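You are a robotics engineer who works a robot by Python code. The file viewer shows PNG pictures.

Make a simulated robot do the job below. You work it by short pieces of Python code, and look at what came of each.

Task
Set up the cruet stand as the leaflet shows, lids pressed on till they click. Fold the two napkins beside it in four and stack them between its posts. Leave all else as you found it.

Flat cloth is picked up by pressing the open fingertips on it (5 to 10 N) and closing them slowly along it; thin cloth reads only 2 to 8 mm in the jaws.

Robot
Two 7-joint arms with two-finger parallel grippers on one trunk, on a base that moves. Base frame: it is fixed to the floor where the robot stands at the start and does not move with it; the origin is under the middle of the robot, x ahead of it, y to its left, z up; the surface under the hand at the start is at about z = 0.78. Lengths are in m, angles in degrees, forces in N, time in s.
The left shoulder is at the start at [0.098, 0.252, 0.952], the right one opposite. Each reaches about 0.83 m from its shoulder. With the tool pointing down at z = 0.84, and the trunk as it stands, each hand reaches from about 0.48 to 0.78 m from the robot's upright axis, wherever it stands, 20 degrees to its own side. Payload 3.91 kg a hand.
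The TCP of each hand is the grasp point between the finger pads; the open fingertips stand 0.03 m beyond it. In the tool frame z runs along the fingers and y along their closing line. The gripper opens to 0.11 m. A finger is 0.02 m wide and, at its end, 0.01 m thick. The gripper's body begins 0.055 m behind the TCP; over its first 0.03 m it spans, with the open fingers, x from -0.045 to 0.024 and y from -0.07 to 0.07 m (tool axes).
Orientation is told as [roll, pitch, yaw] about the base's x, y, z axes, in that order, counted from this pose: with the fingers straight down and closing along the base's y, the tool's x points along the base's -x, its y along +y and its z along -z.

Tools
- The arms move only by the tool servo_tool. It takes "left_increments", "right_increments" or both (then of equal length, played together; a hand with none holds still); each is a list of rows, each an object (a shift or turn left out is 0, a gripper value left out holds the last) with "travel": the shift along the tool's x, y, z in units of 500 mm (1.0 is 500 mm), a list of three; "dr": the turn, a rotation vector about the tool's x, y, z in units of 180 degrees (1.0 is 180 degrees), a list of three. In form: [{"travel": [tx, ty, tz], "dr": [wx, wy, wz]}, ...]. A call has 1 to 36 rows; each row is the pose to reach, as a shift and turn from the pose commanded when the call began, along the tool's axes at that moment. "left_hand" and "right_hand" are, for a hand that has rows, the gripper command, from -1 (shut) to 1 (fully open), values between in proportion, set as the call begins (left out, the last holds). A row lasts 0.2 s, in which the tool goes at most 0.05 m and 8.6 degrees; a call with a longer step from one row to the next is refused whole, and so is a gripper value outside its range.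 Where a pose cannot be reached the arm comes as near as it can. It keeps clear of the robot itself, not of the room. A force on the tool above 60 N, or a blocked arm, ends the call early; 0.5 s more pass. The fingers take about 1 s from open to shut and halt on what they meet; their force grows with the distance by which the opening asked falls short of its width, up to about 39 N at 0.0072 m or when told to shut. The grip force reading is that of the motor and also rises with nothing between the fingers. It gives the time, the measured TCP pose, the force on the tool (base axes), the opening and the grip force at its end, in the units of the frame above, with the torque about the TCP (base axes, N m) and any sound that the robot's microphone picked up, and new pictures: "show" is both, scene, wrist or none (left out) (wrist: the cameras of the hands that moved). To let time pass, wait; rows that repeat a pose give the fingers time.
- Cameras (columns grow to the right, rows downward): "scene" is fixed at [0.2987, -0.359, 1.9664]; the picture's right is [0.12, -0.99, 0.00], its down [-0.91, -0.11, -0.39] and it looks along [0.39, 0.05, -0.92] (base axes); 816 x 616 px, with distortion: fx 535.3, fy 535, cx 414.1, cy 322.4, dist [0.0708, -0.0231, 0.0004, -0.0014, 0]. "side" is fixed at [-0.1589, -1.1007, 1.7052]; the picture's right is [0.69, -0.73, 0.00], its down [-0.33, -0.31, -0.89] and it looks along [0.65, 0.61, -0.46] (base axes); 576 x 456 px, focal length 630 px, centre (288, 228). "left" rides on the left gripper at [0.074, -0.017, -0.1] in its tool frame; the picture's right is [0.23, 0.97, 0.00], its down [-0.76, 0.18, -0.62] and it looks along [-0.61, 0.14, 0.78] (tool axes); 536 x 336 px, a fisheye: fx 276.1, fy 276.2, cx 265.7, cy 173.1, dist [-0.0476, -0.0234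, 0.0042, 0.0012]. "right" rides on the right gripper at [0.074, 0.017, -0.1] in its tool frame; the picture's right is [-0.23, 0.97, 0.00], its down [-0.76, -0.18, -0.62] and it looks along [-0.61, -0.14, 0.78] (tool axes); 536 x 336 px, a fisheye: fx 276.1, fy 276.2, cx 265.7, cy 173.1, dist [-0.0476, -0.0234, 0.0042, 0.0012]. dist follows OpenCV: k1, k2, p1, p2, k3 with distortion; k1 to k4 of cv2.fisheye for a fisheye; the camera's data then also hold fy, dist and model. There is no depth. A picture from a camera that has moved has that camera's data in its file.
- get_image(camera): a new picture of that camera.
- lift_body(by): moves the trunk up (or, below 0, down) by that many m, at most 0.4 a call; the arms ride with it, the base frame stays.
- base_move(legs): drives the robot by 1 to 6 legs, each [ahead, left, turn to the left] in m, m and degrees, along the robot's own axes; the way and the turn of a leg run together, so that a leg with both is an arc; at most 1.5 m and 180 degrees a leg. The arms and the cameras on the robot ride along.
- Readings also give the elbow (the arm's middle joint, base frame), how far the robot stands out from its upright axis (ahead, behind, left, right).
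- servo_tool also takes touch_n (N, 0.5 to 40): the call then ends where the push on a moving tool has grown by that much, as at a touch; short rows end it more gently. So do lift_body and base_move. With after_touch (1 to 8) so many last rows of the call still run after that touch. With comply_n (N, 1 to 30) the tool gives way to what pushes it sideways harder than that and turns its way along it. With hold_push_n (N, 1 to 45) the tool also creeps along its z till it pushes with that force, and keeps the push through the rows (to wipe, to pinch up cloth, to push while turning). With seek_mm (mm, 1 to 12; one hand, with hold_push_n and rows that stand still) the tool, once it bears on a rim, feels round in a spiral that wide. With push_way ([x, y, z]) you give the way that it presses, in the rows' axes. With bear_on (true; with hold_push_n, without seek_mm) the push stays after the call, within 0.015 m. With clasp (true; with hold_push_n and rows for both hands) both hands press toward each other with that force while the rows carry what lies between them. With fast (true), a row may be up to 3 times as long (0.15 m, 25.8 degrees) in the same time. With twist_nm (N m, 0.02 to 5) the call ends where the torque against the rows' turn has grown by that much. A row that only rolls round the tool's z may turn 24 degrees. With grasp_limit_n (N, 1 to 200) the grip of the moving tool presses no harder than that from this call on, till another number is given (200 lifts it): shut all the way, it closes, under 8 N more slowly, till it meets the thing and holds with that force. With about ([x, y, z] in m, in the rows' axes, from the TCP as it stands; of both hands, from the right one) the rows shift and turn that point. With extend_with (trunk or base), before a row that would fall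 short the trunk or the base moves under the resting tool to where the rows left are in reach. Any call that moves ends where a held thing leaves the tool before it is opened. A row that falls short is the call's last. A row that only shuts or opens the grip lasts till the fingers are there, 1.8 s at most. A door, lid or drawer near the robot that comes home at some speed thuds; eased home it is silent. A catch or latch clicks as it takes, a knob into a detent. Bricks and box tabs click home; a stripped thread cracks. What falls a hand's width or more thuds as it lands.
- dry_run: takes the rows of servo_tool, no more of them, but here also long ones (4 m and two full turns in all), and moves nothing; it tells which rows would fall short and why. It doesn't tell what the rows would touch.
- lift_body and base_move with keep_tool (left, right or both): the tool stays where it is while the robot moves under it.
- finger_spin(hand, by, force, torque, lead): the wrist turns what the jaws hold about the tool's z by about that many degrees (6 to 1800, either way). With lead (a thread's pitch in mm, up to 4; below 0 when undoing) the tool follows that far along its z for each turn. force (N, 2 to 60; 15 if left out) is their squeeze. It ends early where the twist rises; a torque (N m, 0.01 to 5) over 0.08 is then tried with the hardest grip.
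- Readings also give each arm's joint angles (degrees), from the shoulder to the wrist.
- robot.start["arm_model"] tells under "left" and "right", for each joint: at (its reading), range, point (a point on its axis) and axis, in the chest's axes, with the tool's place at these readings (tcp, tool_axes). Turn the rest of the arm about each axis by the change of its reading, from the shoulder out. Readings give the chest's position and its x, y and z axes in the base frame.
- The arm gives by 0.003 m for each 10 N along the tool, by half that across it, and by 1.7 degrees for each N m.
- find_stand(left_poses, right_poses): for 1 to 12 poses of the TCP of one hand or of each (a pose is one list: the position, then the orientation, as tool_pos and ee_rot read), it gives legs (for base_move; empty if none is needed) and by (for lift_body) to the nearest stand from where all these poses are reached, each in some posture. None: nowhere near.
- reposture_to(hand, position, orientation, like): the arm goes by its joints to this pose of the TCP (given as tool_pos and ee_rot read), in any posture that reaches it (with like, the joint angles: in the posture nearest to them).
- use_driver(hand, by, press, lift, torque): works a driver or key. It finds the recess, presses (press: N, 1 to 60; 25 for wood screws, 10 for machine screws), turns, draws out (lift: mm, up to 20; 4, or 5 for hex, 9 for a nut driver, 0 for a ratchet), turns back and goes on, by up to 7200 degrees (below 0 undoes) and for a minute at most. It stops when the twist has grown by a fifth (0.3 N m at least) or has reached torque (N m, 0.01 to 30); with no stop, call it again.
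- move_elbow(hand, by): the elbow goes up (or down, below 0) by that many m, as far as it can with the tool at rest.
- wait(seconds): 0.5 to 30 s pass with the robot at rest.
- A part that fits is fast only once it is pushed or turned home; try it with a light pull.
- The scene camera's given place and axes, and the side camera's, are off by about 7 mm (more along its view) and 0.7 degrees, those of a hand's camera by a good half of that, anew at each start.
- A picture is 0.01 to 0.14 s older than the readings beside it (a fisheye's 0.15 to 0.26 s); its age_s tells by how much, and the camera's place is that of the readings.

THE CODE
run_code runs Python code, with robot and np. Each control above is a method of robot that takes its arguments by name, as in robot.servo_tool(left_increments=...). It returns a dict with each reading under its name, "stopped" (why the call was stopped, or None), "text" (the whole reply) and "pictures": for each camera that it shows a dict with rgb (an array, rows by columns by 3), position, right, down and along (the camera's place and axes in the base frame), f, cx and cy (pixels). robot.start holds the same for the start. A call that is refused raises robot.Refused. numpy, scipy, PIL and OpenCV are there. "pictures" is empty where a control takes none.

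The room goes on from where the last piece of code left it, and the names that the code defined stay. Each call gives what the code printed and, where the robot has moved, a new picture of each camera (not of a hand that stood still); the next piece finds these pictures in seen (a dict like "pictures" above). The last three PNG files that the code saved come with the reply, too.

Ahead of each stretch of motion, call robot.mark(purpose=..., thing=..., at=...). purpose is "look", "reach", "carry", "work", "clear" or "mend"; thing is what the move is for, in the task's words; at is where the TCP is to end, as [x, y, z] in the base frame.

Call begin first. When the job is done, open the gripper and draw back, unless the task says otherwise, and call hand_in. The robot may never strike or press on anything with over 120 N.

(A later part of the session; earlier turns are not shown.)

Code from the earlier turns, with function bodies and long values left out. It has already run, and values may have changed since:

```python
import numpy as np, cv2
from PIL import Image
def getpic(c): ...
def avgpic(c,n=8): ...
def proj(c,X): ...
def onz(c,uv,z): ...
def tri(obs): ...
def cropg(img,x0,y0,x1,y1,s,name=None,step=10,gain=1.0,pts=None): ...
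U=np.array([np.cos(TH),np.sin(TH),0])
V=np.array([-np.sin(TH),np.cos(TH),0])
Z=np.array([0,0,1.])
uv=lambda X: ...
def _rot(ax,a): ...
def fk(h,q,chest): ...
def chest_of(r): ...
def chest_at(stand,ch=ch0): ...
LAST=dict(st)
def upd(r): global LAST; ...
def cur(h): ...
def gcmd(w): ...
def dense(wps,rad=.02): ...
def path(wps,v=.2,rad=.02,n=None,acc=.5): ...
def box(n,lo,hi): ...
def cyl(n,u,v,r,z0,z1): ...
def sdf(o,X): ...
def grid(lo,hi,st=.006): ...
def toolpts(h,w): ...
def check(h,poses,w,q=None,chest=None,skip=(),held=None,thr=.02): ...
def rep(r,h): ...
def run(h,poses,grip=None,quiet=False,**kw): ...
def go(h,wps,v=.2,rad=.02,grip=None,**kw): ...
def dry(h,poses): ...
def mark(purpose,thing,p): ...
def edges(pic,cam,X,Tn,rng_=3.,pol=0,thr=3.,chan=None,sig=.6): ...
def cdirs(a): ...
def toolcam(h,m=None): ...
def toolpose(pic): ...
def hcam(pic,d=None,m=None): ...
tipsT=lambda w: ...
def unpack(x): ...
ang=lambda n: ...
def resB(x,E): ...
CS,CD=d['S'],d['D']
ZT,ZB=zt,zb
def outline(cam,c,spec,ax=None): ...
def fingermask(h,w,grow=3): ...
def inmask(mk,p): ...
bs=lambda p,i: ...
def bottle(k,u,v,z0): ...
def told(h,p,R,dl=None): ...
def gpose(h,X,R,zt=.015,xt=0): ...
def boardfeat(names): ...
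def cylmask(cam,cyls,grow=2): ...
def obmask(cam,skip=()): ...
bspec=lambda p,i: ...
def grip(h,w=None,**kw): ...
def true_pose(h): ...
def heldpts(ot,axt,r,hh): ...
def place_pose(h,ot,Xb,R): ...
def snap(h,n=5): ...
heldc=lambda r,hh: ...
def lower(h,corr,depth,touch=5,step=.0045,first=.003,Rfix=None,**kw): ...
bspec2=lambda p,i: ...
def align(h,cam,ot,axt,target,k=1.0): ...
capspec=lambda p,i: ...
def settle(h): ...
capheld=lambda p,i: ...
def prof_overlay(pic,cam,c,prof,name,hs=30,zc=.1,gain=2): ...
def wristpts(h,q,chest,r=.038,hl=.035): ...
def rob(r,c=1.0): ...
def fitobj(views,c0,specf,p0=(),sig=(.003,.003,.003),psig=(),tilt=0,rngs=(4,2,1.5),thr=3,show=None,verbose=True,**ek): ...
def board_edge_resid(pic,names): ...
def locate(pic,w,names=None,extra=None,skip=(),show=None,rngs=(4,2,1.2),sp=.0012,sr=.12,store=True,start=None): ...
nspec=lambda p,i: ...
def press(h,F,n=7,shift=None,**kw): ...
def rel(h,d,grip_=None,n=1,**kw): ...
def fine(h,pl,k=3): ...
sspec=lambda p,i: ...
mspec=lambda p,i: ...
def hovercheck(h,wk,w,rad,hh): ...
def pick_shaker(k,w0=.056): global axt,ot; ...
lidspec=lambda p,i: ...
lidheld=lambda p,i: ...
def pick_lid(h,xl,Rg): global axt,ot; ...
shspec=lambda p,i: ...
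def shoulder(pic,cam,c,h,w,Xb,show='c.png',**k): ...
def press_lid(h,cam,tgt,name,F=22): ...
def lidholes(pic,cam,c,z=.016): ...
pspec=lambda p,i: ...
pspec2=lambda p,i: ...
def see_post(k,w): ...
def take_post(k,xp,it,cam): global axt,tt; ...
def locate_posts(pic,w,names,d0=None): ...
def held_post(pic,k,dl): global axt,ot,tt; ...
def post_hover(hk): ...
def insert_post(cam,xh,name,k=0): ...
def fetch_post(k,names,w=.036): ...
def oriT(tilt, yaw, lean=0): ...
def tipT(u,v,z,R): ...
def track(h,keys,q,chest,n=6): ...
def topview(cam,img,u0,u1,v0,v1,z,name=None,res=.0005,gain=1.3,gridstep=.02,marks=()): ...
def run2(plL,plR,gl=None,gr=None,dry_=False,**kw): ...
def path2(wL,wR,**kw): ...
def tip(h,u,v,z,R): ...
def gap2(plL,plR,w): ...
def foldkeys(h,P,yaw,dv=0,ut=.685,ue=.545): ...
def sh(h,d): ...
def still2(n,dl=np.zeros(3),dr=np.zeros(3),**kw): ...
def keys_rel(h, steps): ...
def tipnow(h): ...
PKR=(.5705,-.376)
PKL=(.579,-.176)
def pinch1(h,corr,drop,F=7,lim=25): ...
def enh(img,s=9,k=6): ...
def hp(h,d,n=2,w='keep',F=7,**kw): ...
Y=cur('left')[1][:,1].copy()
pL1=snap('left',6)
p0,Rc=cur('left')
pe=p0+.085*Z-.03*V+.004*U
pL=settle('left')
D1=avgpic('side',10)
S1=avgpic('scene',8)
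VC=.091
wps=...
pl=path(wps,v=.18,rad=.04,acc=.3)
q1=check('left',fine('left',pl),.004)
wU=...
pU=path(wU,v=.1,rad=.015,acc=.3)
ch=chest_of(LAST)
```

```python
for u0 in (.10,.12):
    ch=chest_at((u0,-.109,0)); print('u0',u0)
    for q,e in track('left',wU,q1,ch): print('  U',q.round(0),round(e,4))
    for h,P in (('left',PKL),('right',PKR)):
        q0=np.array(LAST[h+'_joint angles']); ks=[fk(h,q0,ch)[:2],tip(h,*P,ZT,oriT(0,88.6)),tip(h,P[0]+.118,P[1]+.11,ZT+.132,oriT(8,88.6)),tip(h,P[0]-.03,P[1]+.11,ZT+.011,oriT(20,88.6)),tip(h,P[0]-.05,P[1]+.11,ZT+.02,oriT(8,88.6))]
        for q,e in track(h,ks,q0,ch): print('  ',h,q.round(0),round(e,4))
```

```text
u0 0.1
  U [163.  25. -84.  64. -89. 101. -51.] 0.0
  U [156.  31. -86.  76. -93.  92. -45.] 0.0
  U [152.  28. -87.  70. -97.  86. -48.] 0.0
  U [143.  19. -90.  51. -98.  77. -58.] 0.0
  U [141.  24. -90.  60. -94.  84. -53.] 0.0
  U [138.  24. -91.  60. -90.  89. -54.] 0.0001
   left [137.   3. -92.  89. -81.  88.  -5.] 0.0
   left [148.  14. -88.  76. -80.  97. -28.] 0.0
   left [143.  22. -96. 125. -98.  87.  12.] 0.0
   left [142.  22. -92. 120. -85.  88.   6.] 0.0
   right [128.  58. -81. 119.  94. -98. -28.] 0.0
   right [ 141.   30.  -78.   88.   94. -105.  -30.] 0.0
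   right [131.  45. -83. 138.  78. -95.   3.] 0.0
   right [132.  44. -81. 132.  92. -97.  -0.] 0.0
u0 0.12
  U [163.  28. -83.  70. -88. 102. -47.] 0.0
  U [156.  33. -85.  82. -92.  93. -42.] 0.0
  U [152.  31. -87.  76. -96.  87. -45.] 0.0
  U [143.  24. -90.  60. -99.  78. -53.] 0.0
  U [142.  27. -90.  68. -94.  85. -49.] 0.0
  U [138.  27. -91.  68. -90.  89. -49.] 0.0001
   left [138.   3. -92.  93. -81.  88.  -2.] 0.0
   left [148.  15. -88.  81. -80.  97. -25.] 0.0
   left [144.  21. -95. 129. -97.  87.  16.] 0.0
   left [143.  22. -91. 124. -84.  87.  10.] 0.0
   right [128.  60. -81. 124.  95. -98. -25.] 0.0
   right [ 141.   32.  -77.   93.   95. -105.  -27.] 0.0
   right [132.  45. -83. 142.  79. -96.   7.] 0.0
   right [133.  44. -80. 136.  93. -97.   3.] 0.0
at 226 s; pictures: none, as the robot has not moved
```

```python
wps=[cur('left'),tip('left',.592,.065,.96,oriT(4,8)),tip('left',.605,.065,1.04,oriT(13,45)),tip('left',.635,VC,1.108,oriT(22,90))]
pl=path(wps,v=.18,rad=.04,acc=.3); q1=check('left',fine('left',pl),.004); dry('left',pl)
mark('carry','beige napkin',pl[-1][0]); r=run('left',pl)
mark('carry','beige napkin',cur('left')[0]+.052*U)
r=upd(robot.base_move(legs=[[.052,0,0]])); print(r['stopped'],r['robot x, y, heading'],uv(np.r_[r['robot x, y, heading'][:2],0])); rep(r,'left'); rep(r,'right')
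pL=settle('left'); _=cropg(pL['rgb'],160,0,380,200,5,'a.png',step=20,gain=1.3)
D1=avgpic('side',10); _=cropg(D1['rgb'],150,150,310,330,6,'b.png',step=20,gain=1.6); S1=avgpic('scene',8); _=cropg(S1['rgb'],200,250,380,420,6,'c.png',step=20,gain=1.5)
```

```text
check n=60 ikerr 0.0000 q [165.  30. -82.  76. -80. 108. -42.] | 
every row is in reach
left t 229.9 stop None uvz [0.6235 0.0904 1.1354] rpy [-21.9  -0.2  89.7] F [-0.3 -0.1 -0.3] Tq [ 0.02 -0.04  0.  ] w 0.0026 g 28.1 q [165.8, 30.3, -83.2, 75.9, -80.0, 107.4, -42.4] el [0.387 0.287 1.141]
    {"left joints allow a turn about the tool's z of": [130.0, -210.0], 'stops so far': 1}
None [0.0782, -0.1257, -11.5] [ 0.1019 -0.1074  0.    ]
left t 231.4 stop None uvz [0.6748 0.0899 1.1352] rpy [-21.9  -0.2  89.6] F [-0.  -0.4 -0.1] Tq [0.06 0.02 0.02] w 0.0026 g 27.5 q [165.8, 30.3, -83.2, 76.0, -80.0, 107.4, -42.5] el [0.439 0.286 1.141]
    {'stops so far': 1}
right t 231.4 stop None uvz [ 0.6218 -0.3774  0.8486] rpy [ 0.1 -0.  88.6] F [-0.1  0.1 -0.2] Tq [-0.02 -0.02  0.  ] w 0.0502 g 0.1 q [131.8, 52.9, -79.9, 107.2, 96.1, -101.8, -33.4] el [ 0.427 -0.607  0.973]
    {'stops so far': 1}
 settled by mm [ 0.6 -0.8  0.3] deg 0.2
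at 234 s; pictures: scene, right, left, side, a.png, b.png, c.png
```

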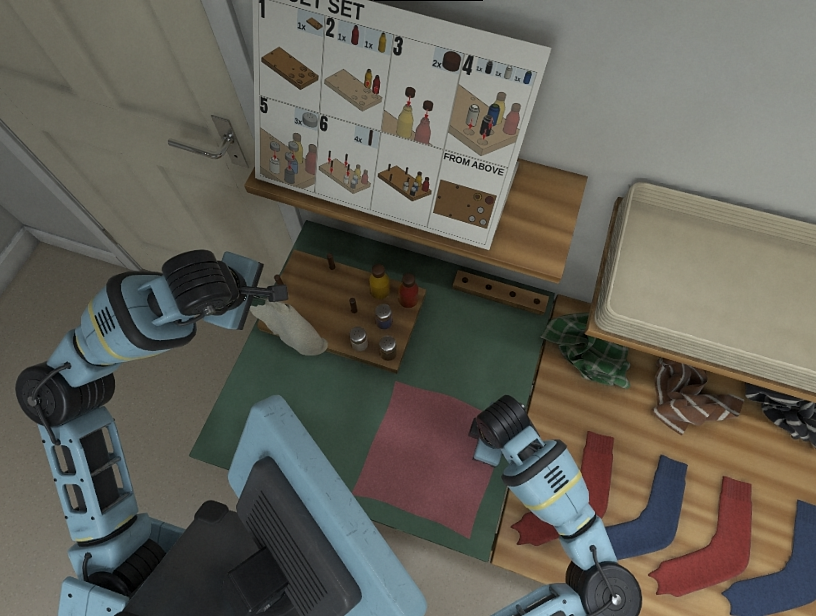

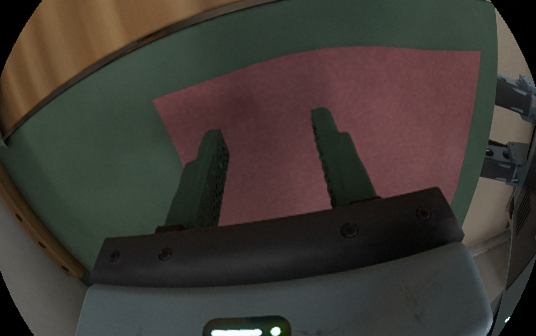

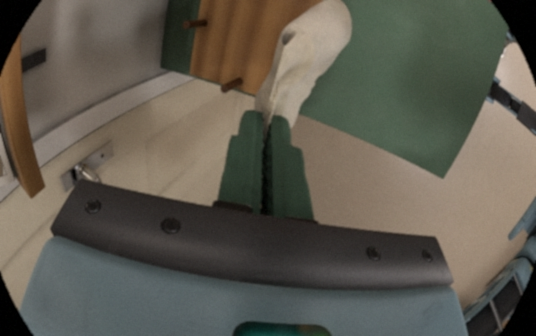

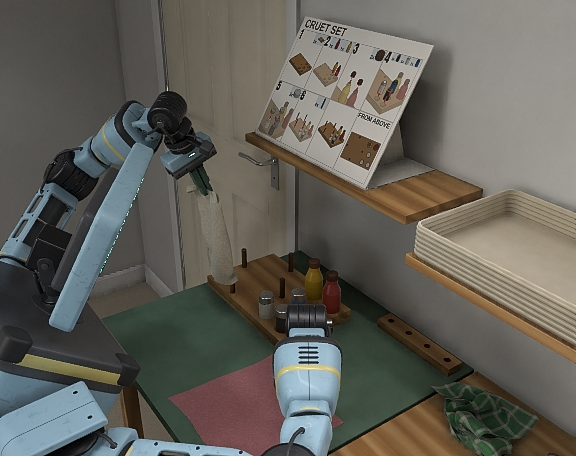

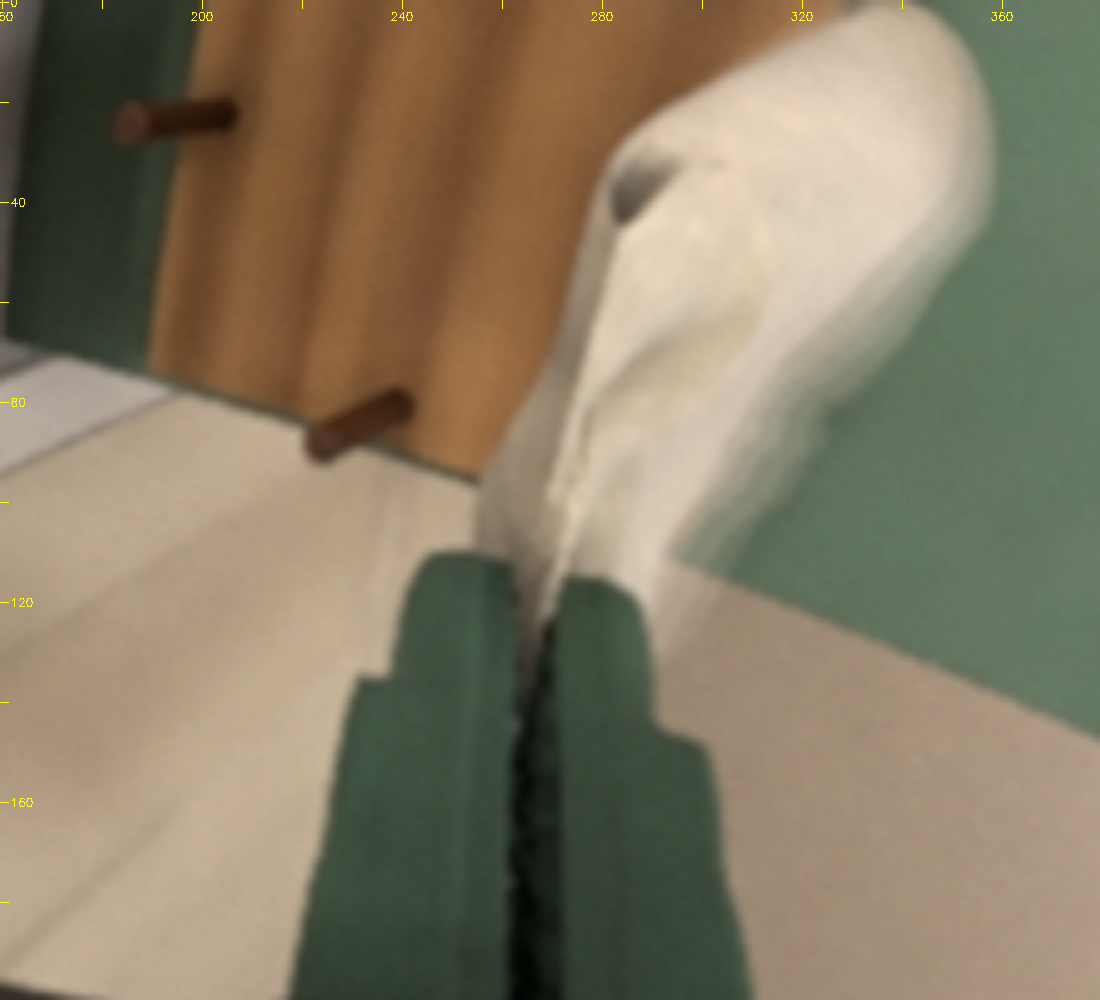

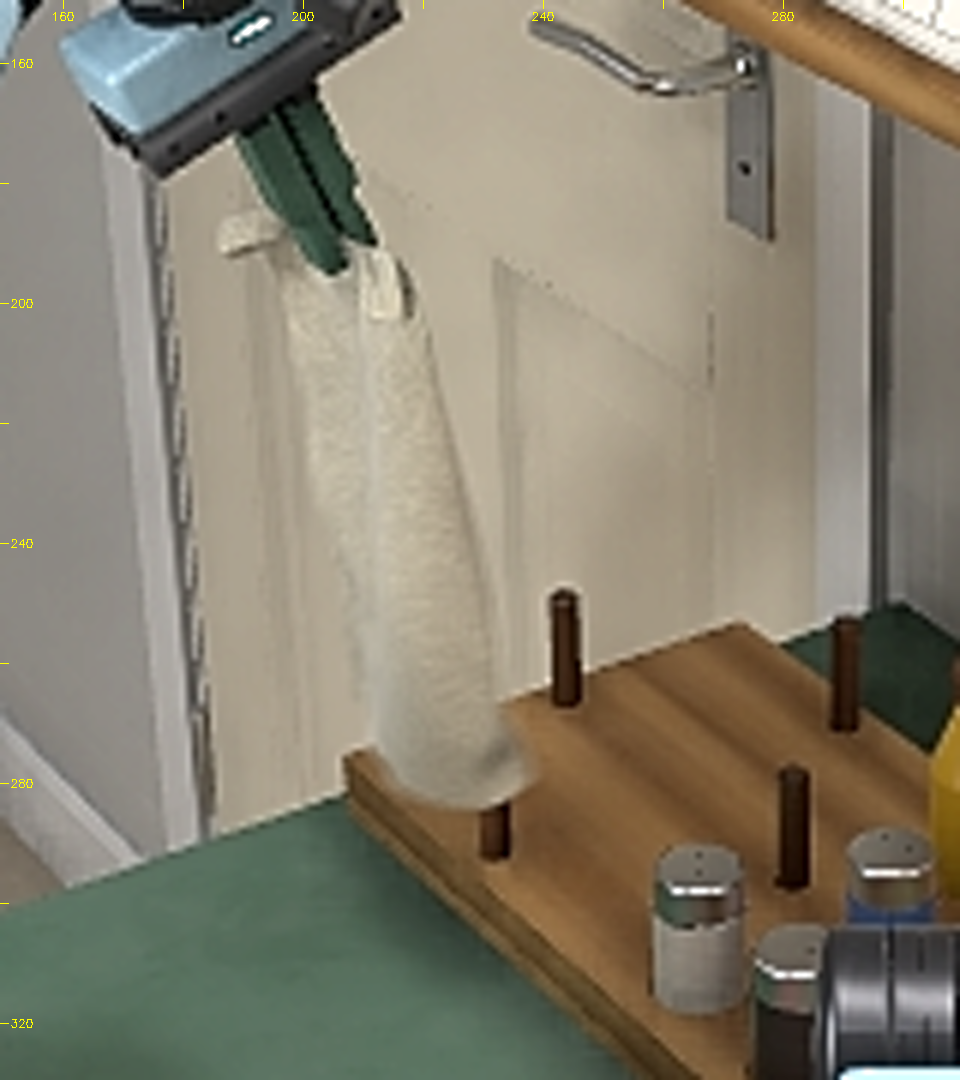

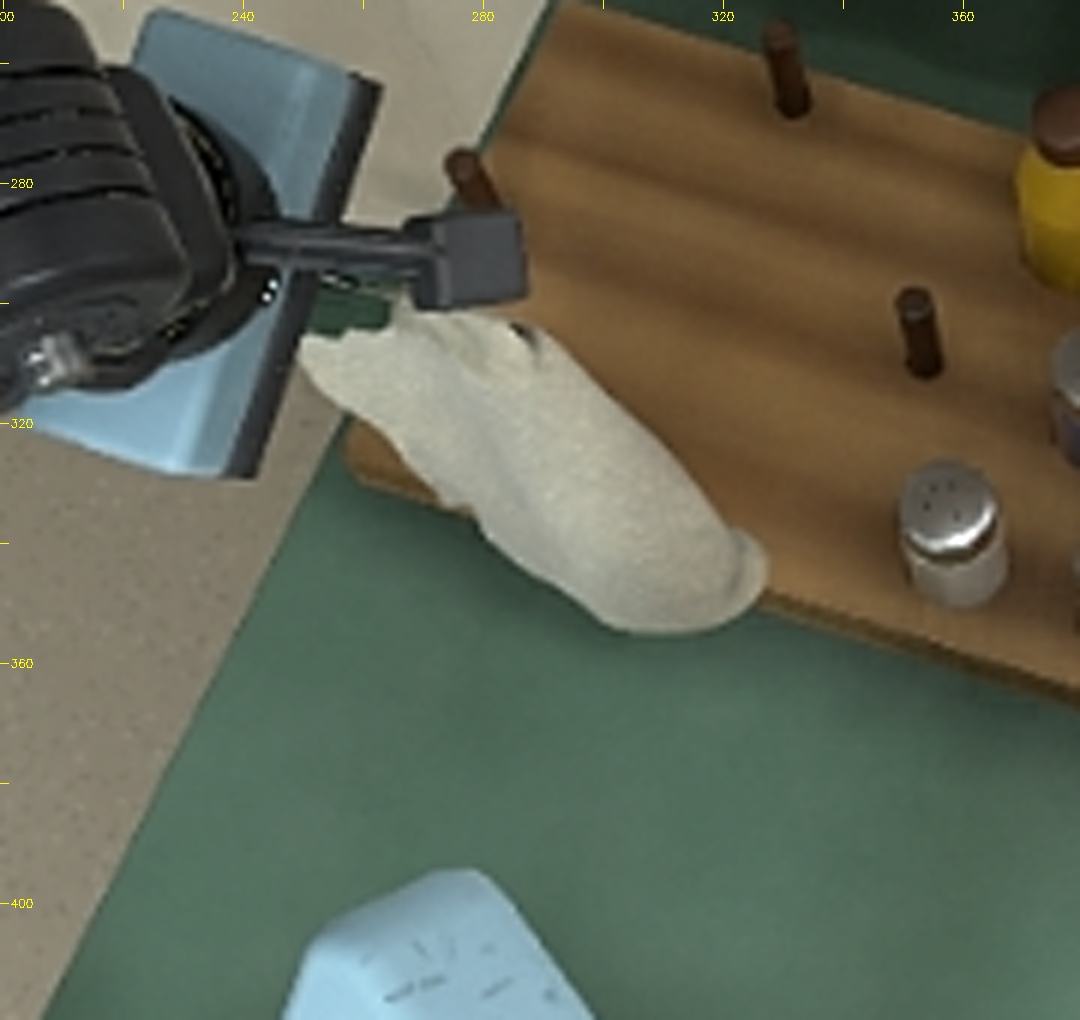

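```python
upd(robot.wait(seconds=2.5))
ps=[getpic('left') for _ in range(3)]; print([np.abs(ps[i]['rgb'].astype(float)-ps[0]['rgb'].astype(float))[0:120,260:360].mean().round(2) for i in (1,2)])
pL=snap('left',2); _=cropg(pL['rgb'],160,0,380,200,5,'a.png',step=20,gain=1.2)
D1=avgpic('side',2); _=cropg(D1['rgb'],150,150,310,330,6,'b.png',step=20,gain=1.5); S1=avgpic('scene',2); _=cropg(S1['rgb'],200,250,380,420,6,'c.png',step=20,gain=1.4)
```

```text
[np.float64(4.31), np.float64(1.55)]
 settled by mm [ 0.6 -0.8  0.3] deg 0.2
at 237 s; pictures: scene, side, a.png, b.png, c.png
```

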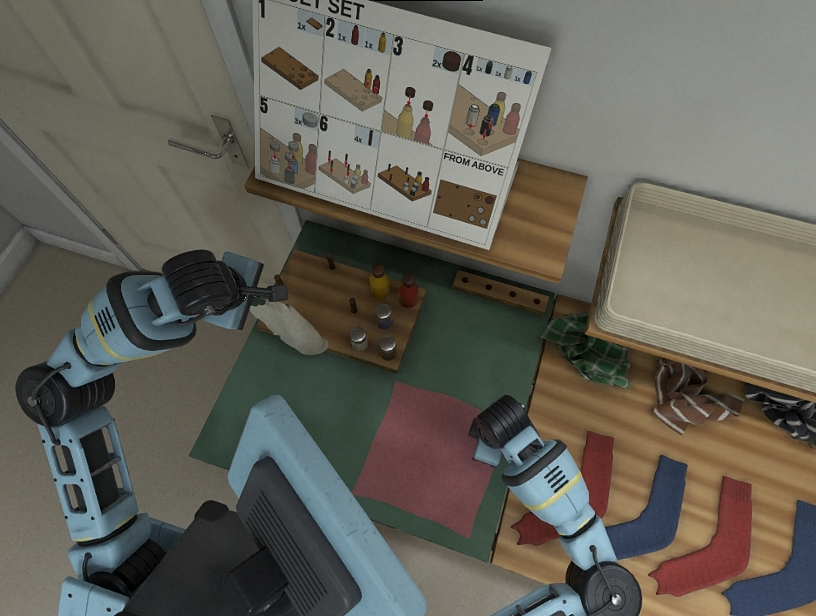

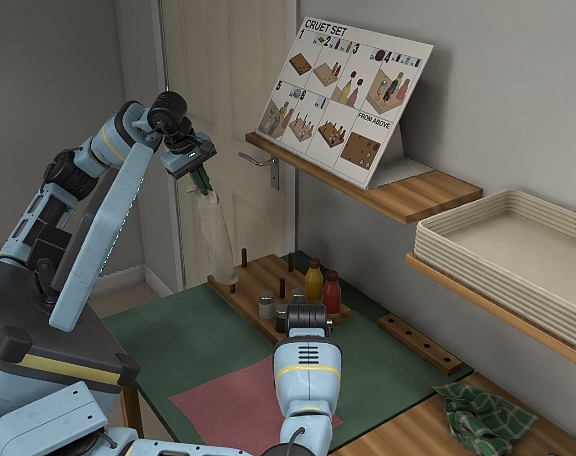

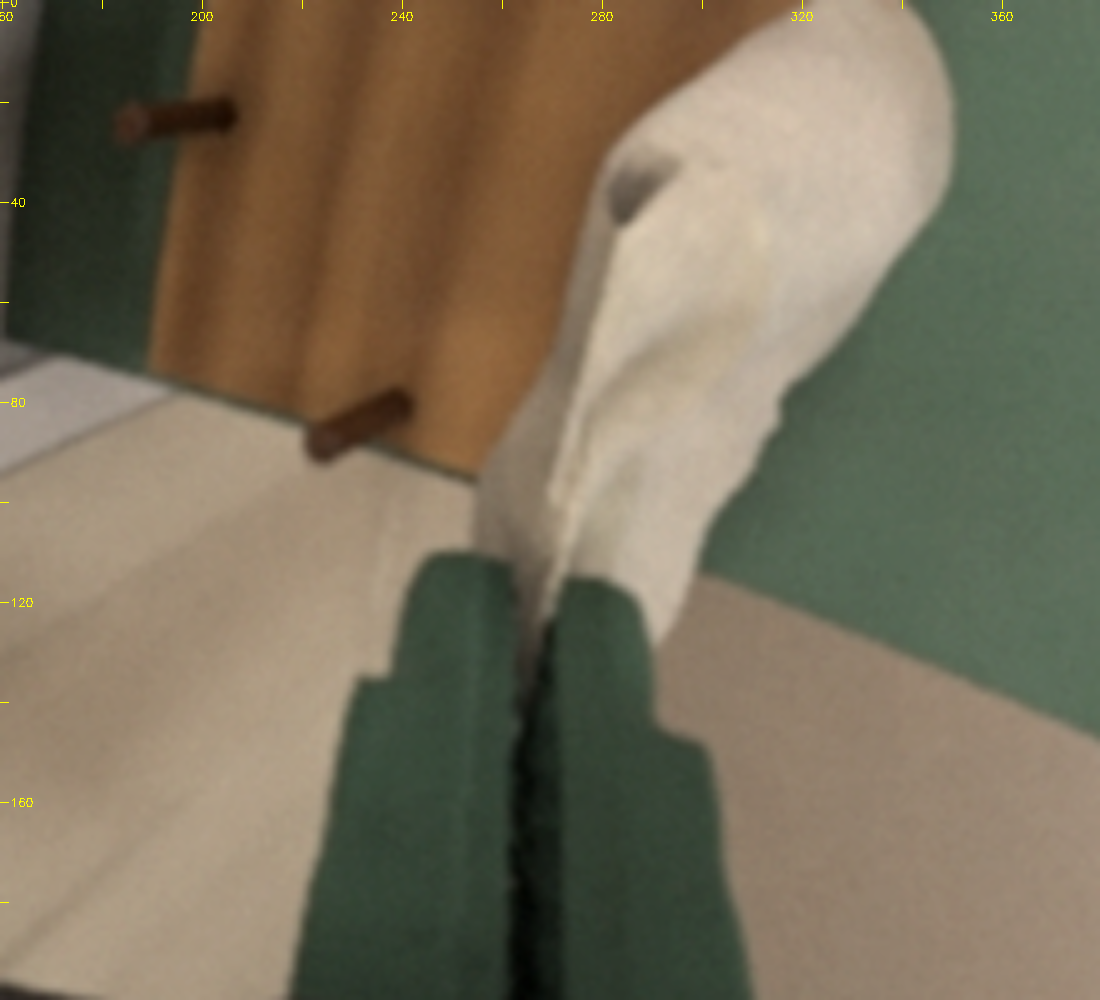

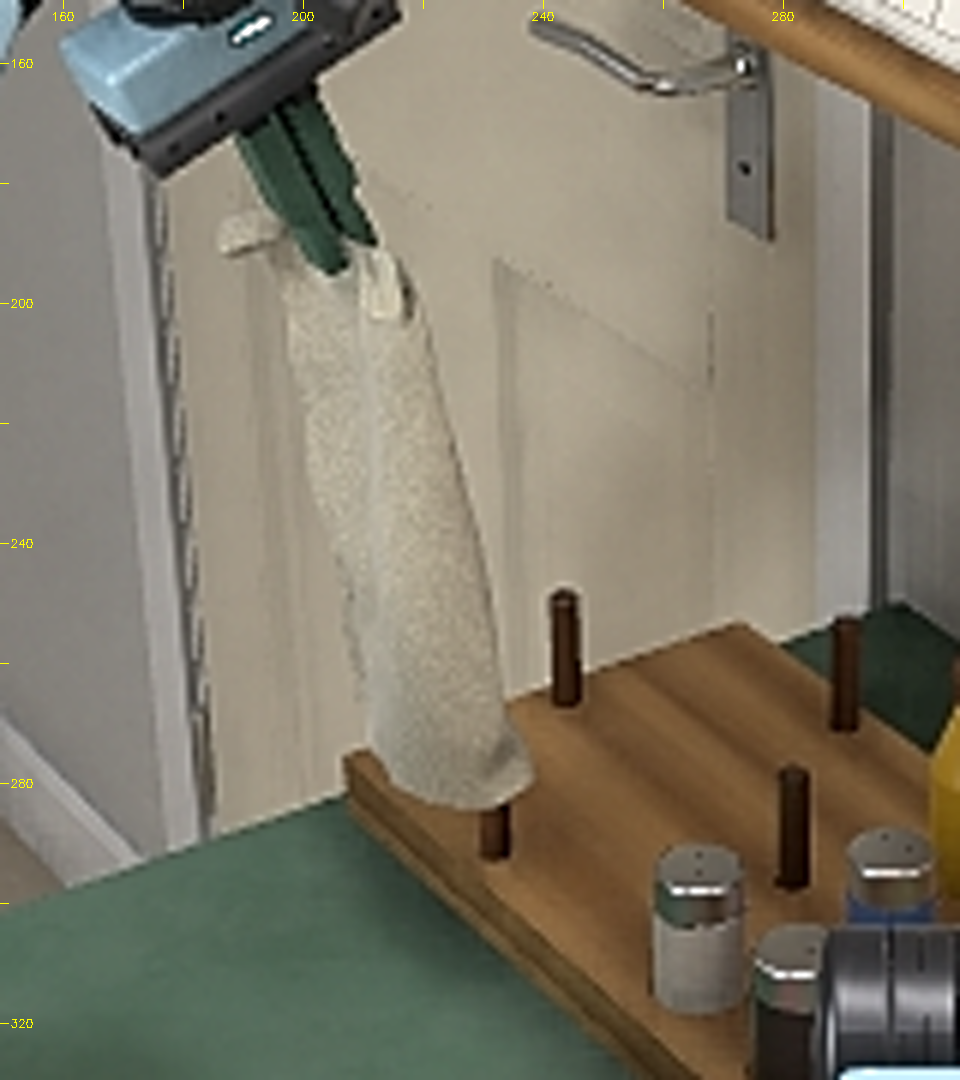

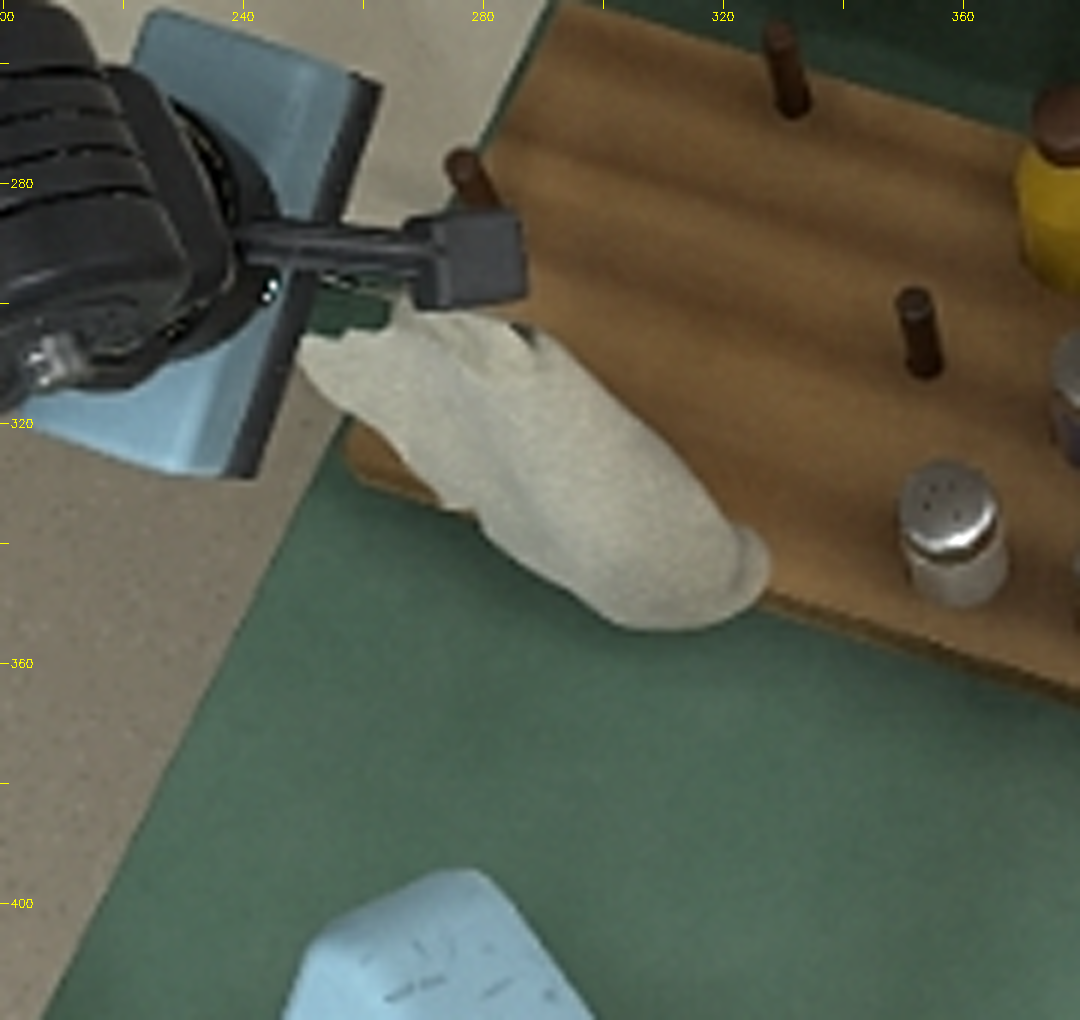

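```python
cL_=hcam(pL); print('tip',tipnow('left'))
X,e=tri([(CS,(327,343)),(CD,(238,278))]); print(uv(X),e,proj(cL_,X))
for z in (.88,.89,.90):
    print(z,'side rim',[uv(onz(CD,p,z))[:2].round(3).tolist() for p in ((238,277),(235,282),(228,284),(220,283),(214,279),(211,270),(209,258))])
    print(z,'scene rim',[uv(onz(CS,p,z))[:2].round(3).tolist() for p in ((324,337),(328,344),(322,351),(311,354),(302,353),(295,348),(282,340),(274,334))])
    print(z,'left rim',[uv(onz(cL_,p,z))[:2].round(3).tolist() for p in ((320,2),(341,0),(350,20),(349,38),(335,58),(316,80),(302,106))])
```

```text
tip [0.6872 0.0893 1.1076]
[ 0.7044 -0.001   0.9095] [array([ 0.6, -0.6]), array([-0.7,  0.2])] [[333.2492  -4.5372]]
0.88 side rim [[0.733, 0.044], [0.715, 0.029], [0.696, 0.031], [0.682, 0.046], [0.68, 0.07], [0.694, 0.112], [0.72, 0.168]]
0.88 scene rim [[0.723, 0.019], [0.71, 0.005], [0.692, 0.011], [0.678, 0.031], [0.674, 0.05], [0.68, 0.068], [0.688, 0.102], [0.696, 0.124]]
0.88 left rim [[0.723, 0.012], [0.698, 0.0], [0.68, 0.023], [0.675, 0.046], [0.684, 0.079], [0.698, 0.117], [0.705, 0.16]]
0.89 side rim [[0.724, 0.03], [0.707, 0.015], [0.688, 0.017], [0.675, 0.032], [0.672, 0.056], [0.687, 0.097], [0.712, 0.153]]
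0.89 scene rim [[0.72, 0.016], [0.707, 0.002], [0.689, 0.008], [0.675, 0.028], [0.671, 0.047], [0.677, 0.065], [0.685, 0.098], [0.693, 0.12]]
0.89 left rim [[0.721, 0.012], [0.697, 0.001], [0.68, 0.023], [0.674, 0.046], [0.683, 0.077], [0.697, 0.114], [0.704, 0.156]]
0.9 side rim [[0.716, 0.016], [0.699, 0.001], [0.681, 0.003], [0.667, 0.018], [0.665, 0.042], [0.679, 0.082], [0.704, 0.137]]
0.9 scene rim [[0.716, 0.013], [0.704, -0.001], [0.686, 0.005], [0.672, 0.025], [0.668, 0.043], [0.674, 0.062], [0.682, 0.095], [0.69, 0.116]]
0.9 left rim [[0.719, 0.012], [0.696, 0.001], [0.679, 0.022], [0.673, 0.045], [0.682, 0.075], [0.696, 0.111], [0.703, 0.152]]
at 237 s; pictures: none, as the robot has not moved
```

```python
UA=.61
wps=[cur('left'),tip('left',.65,.01,1.075,oriT(12,50)),tip('left',UA,-.075,1.02,oriT(0,0)),tip('left',UA,-.065,.992,oriT(0,0)),tip('left',UA,-.01,.972,oriT(0,0,-4)),tip('left',UA,.08,.895,oriT(0,0,-12)),tip('left',UA,.165,.815,oriT(0,0,-20))]
plA=path(wps[:3],v=.16,rad=.04,acc=.2); plB=path(wps[2:],v=.1,rad=.02,acc=.2)
print(len(plA),len(plB)); q1=check('left',fine('left',plA),.004); check('left',plB,.004,q=q1); dry('left',(plA+plB)[1::2]); gap2(plA,[cur('right')]*len(plA),.05)
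```

```text
21 20
 check n=63 ikerr 0.0000 q [ 154.   11.  -76.   75.  -68.  114. -108.] | 
 check n=20 ikerr 0.0000 q [ 124.   63.  -73.  108.  -73.   89. -134.] | 
every row is in reach
 hands gap (np.float64(0.19), 'body', 'wrist', 20)
at 237 s; pictures: scene, side
```

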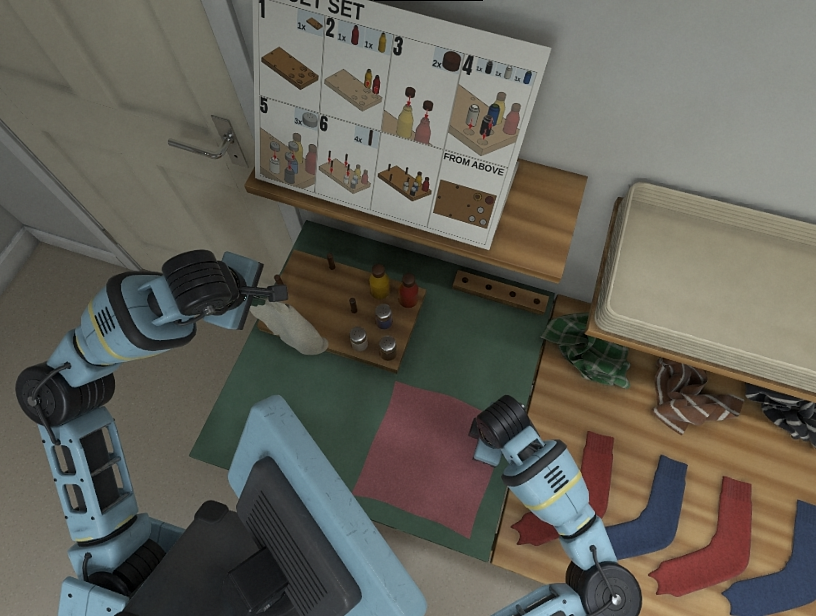

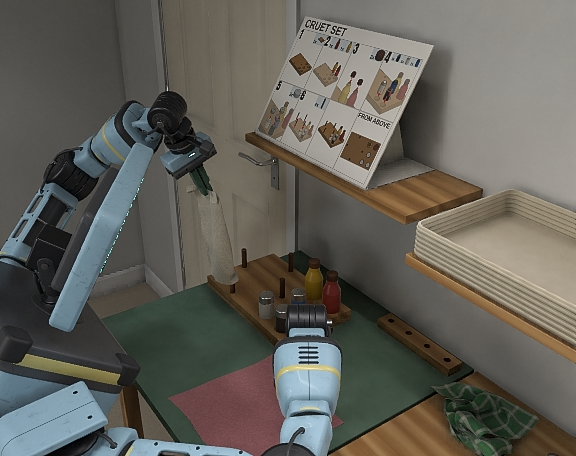

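```python
UA=.615
wps=[cur('left'),tip('left',.65,.01,1.072,oriT(13,50,-2)),tip('left',UA,-.078,1.015,oriT(4,0,-6)),tip('left',UA,-.066,.99,oriT(3,0,-6)),tip('left',UA,-.01,.97,oriT(1,0,-8)),tip('left',UA,.08,.895,oriT(0,0,-13)),tip('left',UA,.165,.815,oriT(0,0,-20))]
plA=path(wps[:3],v=.16,rad=.04,acc=.2); plB=path(wps[2:],v=.1,rad=.02,acc=.2)
q1=check('left',fine('left',plA),.004); check('left',plB,.004,q=q1)
mark('mend','beige napkin',plB[-1][0]); r=run('left',plA); D0=getpic('side'); S0=getpic('scene'); r=run('left',plB)
pL=settle('left'); _=cropg(pL['rgb'],0,0,400,230,3,'a.png',step=20,gain=1.3)
D1=avgpic('side',8); Image.fromarray(np.hstack([cropg(d['rgb'],115,230,265,390,5,step=20,gain=1.5) for d in (D0,D1)])).save('b.png'); S1=avgpic('scene',8); _=topview(CS,S1['rgb'],.47,.74,-.16,.24,ZT+.002,'c.png',res=.0004)
```

```text
check n=63 ikerr 0.0000 q [ 153.   15.  -74.   81.  -70.  107. -106.] | 
 check n=19 ikerr 0.0000 q [ 125.   63.  -74.  107.  -74.   89. -134.] | 
left t 241.1 stop None uvz [ 0.6121 -0.0736  1.0446] rpy [-6.1 -4.2  0.3] F [ 0.4  0.6 -0.2] Tq [-0.09  0.06  0.04] w 0.0026 g 27.7 q [152.3, 15.2, -73.5, 81.8, -70.8, 107.5, -106.1] el [0.498 0.204 1.096]
    {"left joints allow a turn about the tool's z of": [60.0, -280.0], 'stops so far': 1}
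left t 245.3 stop None uvz [0.614  0.1744 0.8435] rpy [-19.6  -0.1   0.1] F [0.2 0.  0.2] Tq [0.01 0.03 0.04] w 0.0026 g 28.2 q [123.4, 62.5, -72.1, 107.3, -74.3, 89.6, -133.7] el [0.38  0.426 0.949]
    {"left joints allow a turn about the tool's z of": [40.0, -310.0], 'stops so far': 1}
 settled by mm [-0.1  0.5  0.2] deg 0.17
at 246 s; pictures: scene, left, side, a.png, b.png, c.png
```

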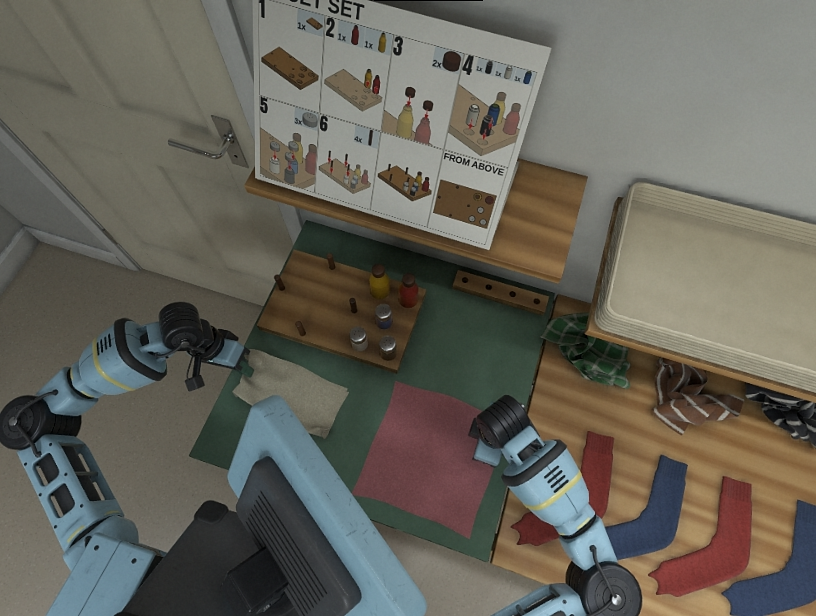

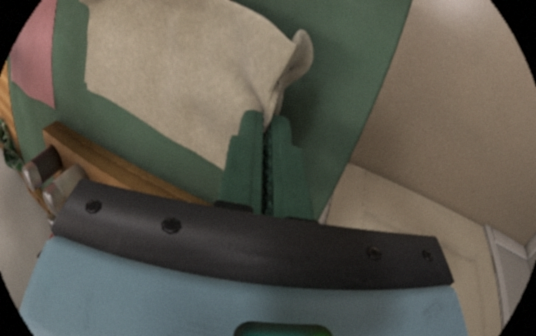

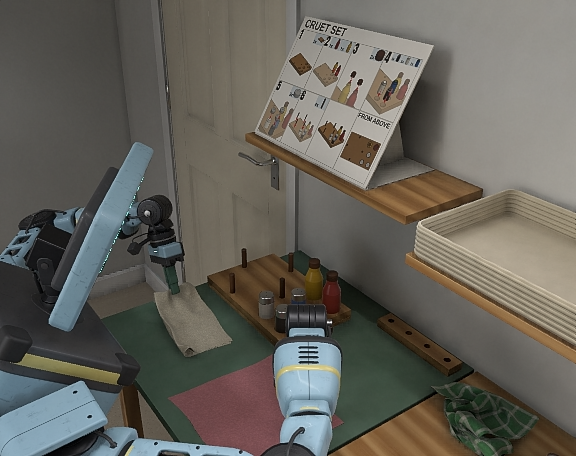

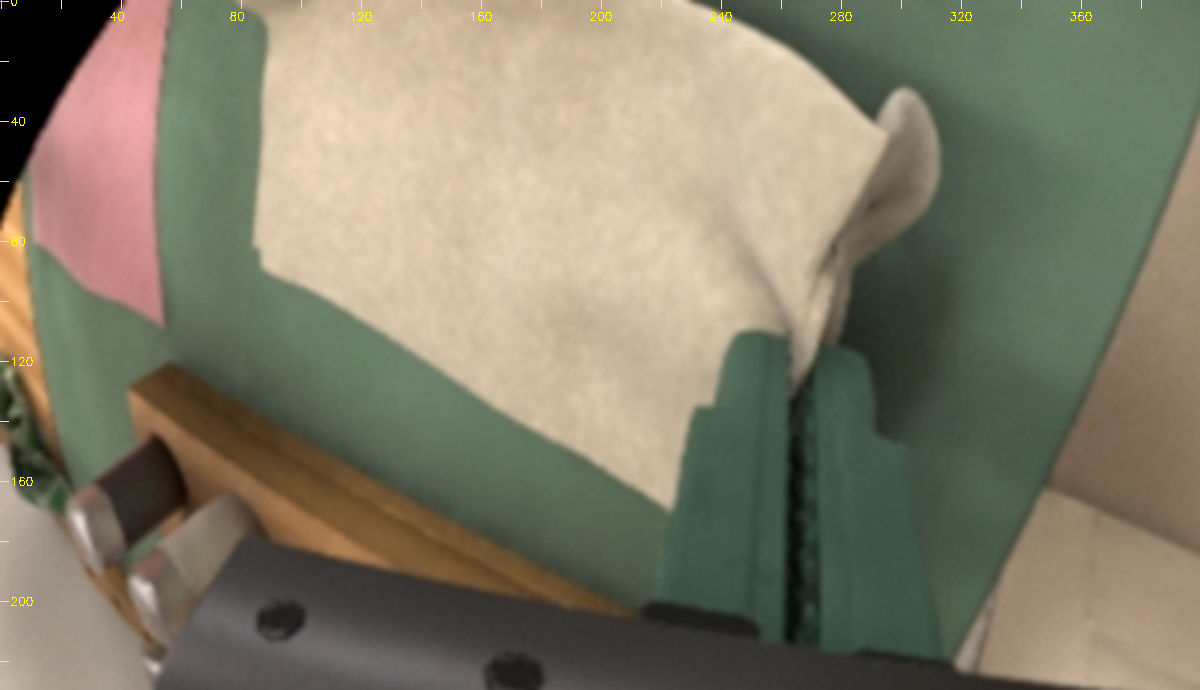

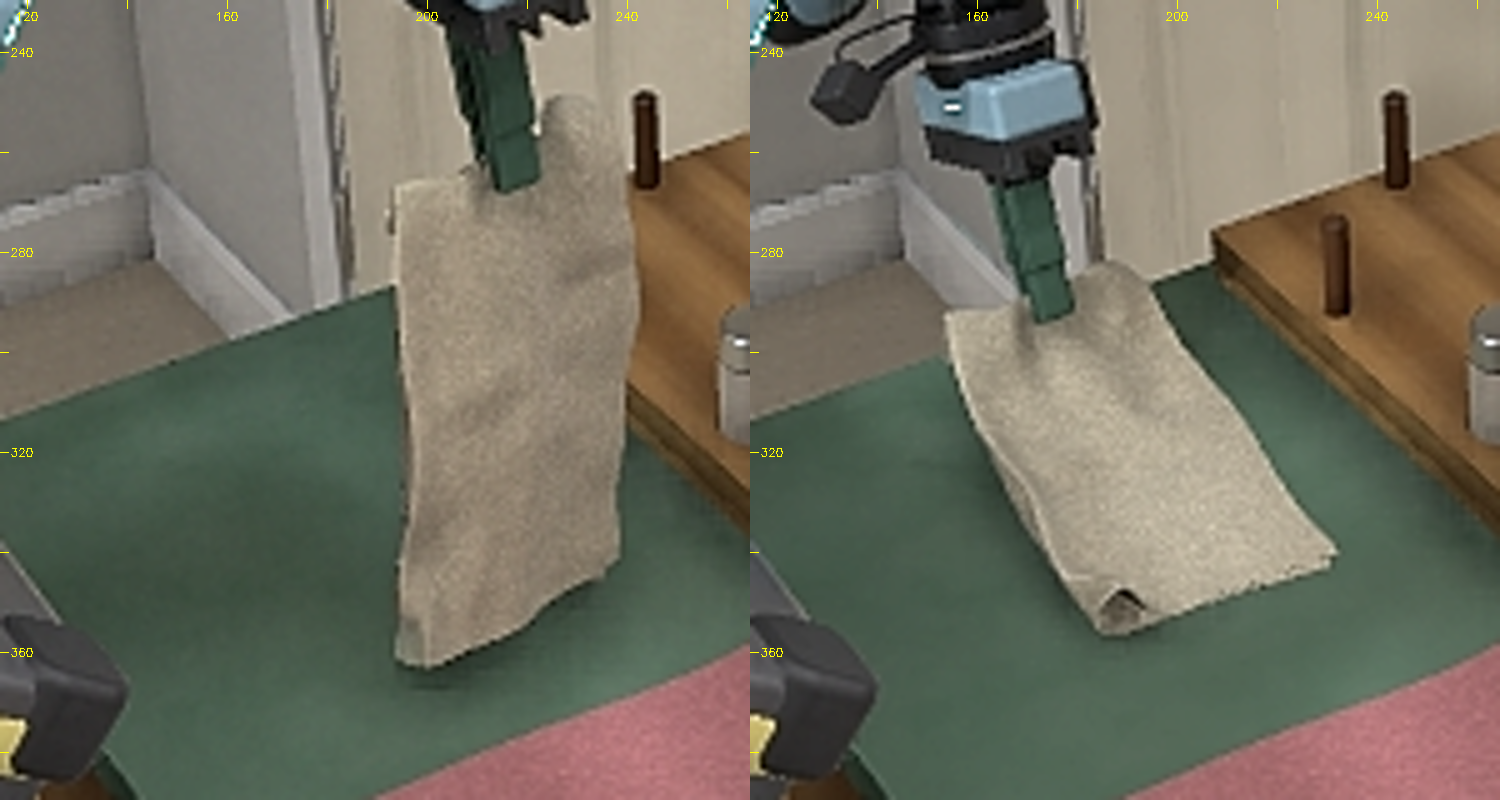

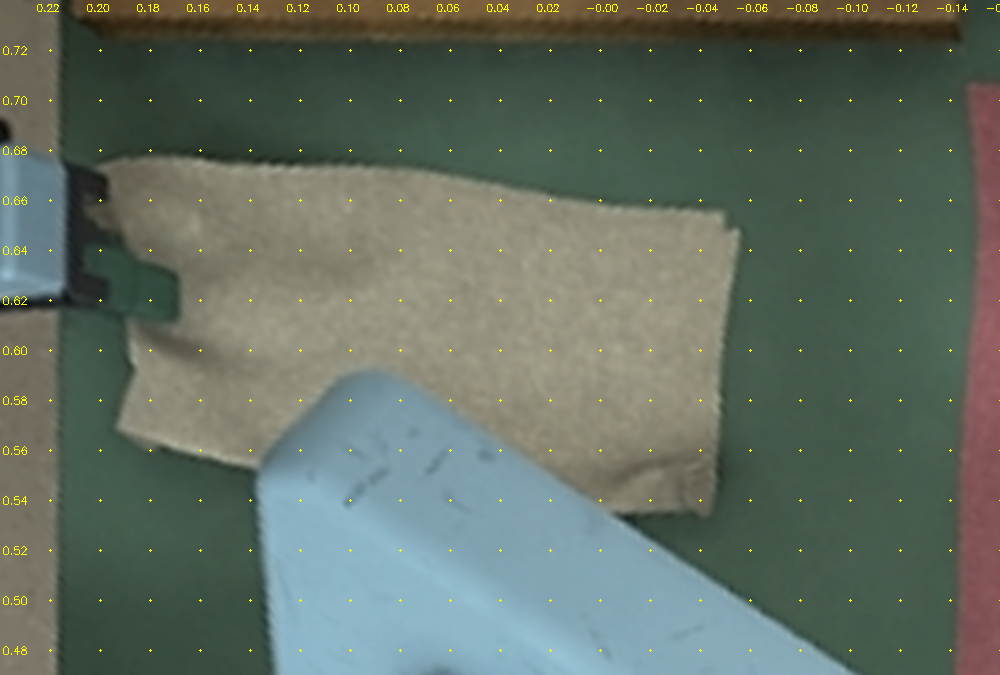

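```python
def arc2(L):
    return [cur('left'),tip('left',.611,.137,ZT+.074,oriT(0,-1,-10)),tip('left',.605,.085,ZT+.092,oriT(0,-3,L*.2)),tip('left',.599,.03,ZT+.068,oriT(0,-4.5,L*.7)),tip('left',.595,-.008,ZT+.022,oriT(0,-5,L))]
for L in (15,25):
    w_=arc2(L); pl=path(w_,v=.08,rad=.02,acc=.2); check('left',pl,.004); dry('left',pl)
    for q,e in track('left',w_,np.array(LAST['left_joint angles']),chest_of(LAST)): print(q.round(0),round(e,4))
```

```text
check n=19 ikerr 0.0000 q [ 134.   21.  -87.  102.  -86.  109. -104.] | fing-table 0.018@18
every row is in reach
[ 131.   54.  -73.  108.  -77.   99. -125.] 0.0
[ 137.   40.  -77.  106.  -79.  108. -115.] 0.0
[ 137.   29.  -82.  104.  -82.  110. -108.] 0.0
[ 134.   21.  -87.  102.  -86.  109. -104.] 0.0
 check n=20 ikerr 0.0000 q [ 136.   15.  -92.   98.  -85.  114. -103.] | fing-table 0.016@19
every row is in reach
[ 131.   54.  -73.  108.  -77.   99. -125.] 0.0
[ 138.   39.  -78.  106.  -80.  110. -114.] 0.0
[ 139.   25.  -85.  102.  -82.  114. -107.] 0.0
[ 136.   15.  -92.   98.  -85.  114. -103.] 0.0
at 246 s; pictures: scene, side
```

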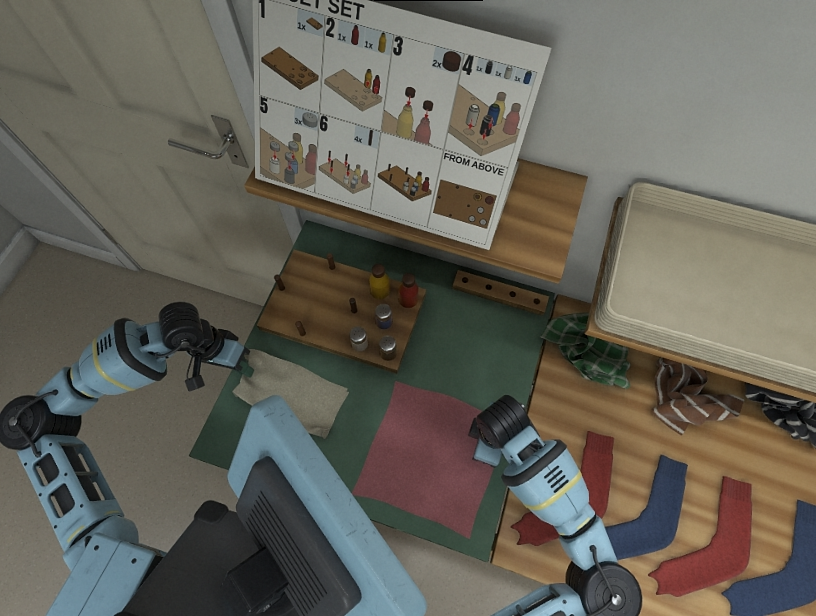

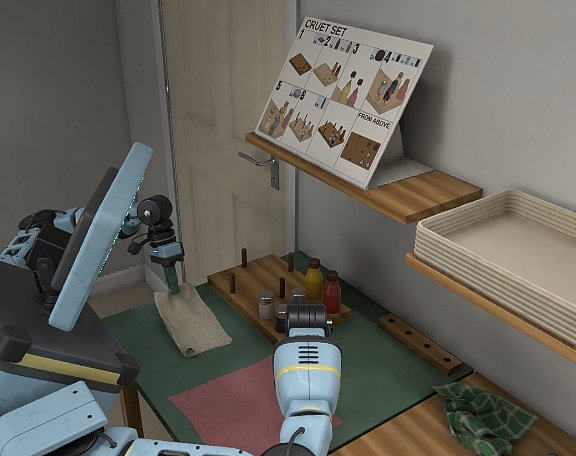

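```python
w_=arc2(22); mid=tip('left',.602,.062,ZT+.084,oriT(0,-3.6,9))
pl=path(w_[:3]+[mid],v=.08,rad=.02,acc=.2)
mark('work','beige napkin',w_[-1][0]); r=run('left',pl)
def look_fold(box_=(125,255,265,375)):
    global pL,D1,S1
    pL=settle('left'); cropg(pL['rgb'],0,0,440,230,3,'a.png',step=20,gain=1.3)
    D1=avgpic('side',6); cropg(D1['rgb'],*box_,8,'b.png',step=20,gain=1.5); S1=avgpic('scene',6); topview(CS,S1['rgb'],.47,.74,-.16,.24,ZT+.002,'c.png',res=.0004)
look_fold()
```

```text
left t 248.9 stop None uvz [0.6016 0.0572 0.8918] rpy [ 9.   0.2 -4.1] F [0.3 0.3 0.2] Tq [-0.07  0.03  0.04] w 0.0026 g 28.0 q [146.5, 34.5, -90.7, 105.9, -76.2, 103.5, -112.7] el [0.479 0.309 1.044]
    {"left joints allow a turn about the tool's z of": [60.0, -290.0], 'stops so far': 1}
 settled by mm [-0.  -0.2  0.2] deg 0.18
at 249 s; pictures: scene, left, side, a.png, b.png, c.png
```

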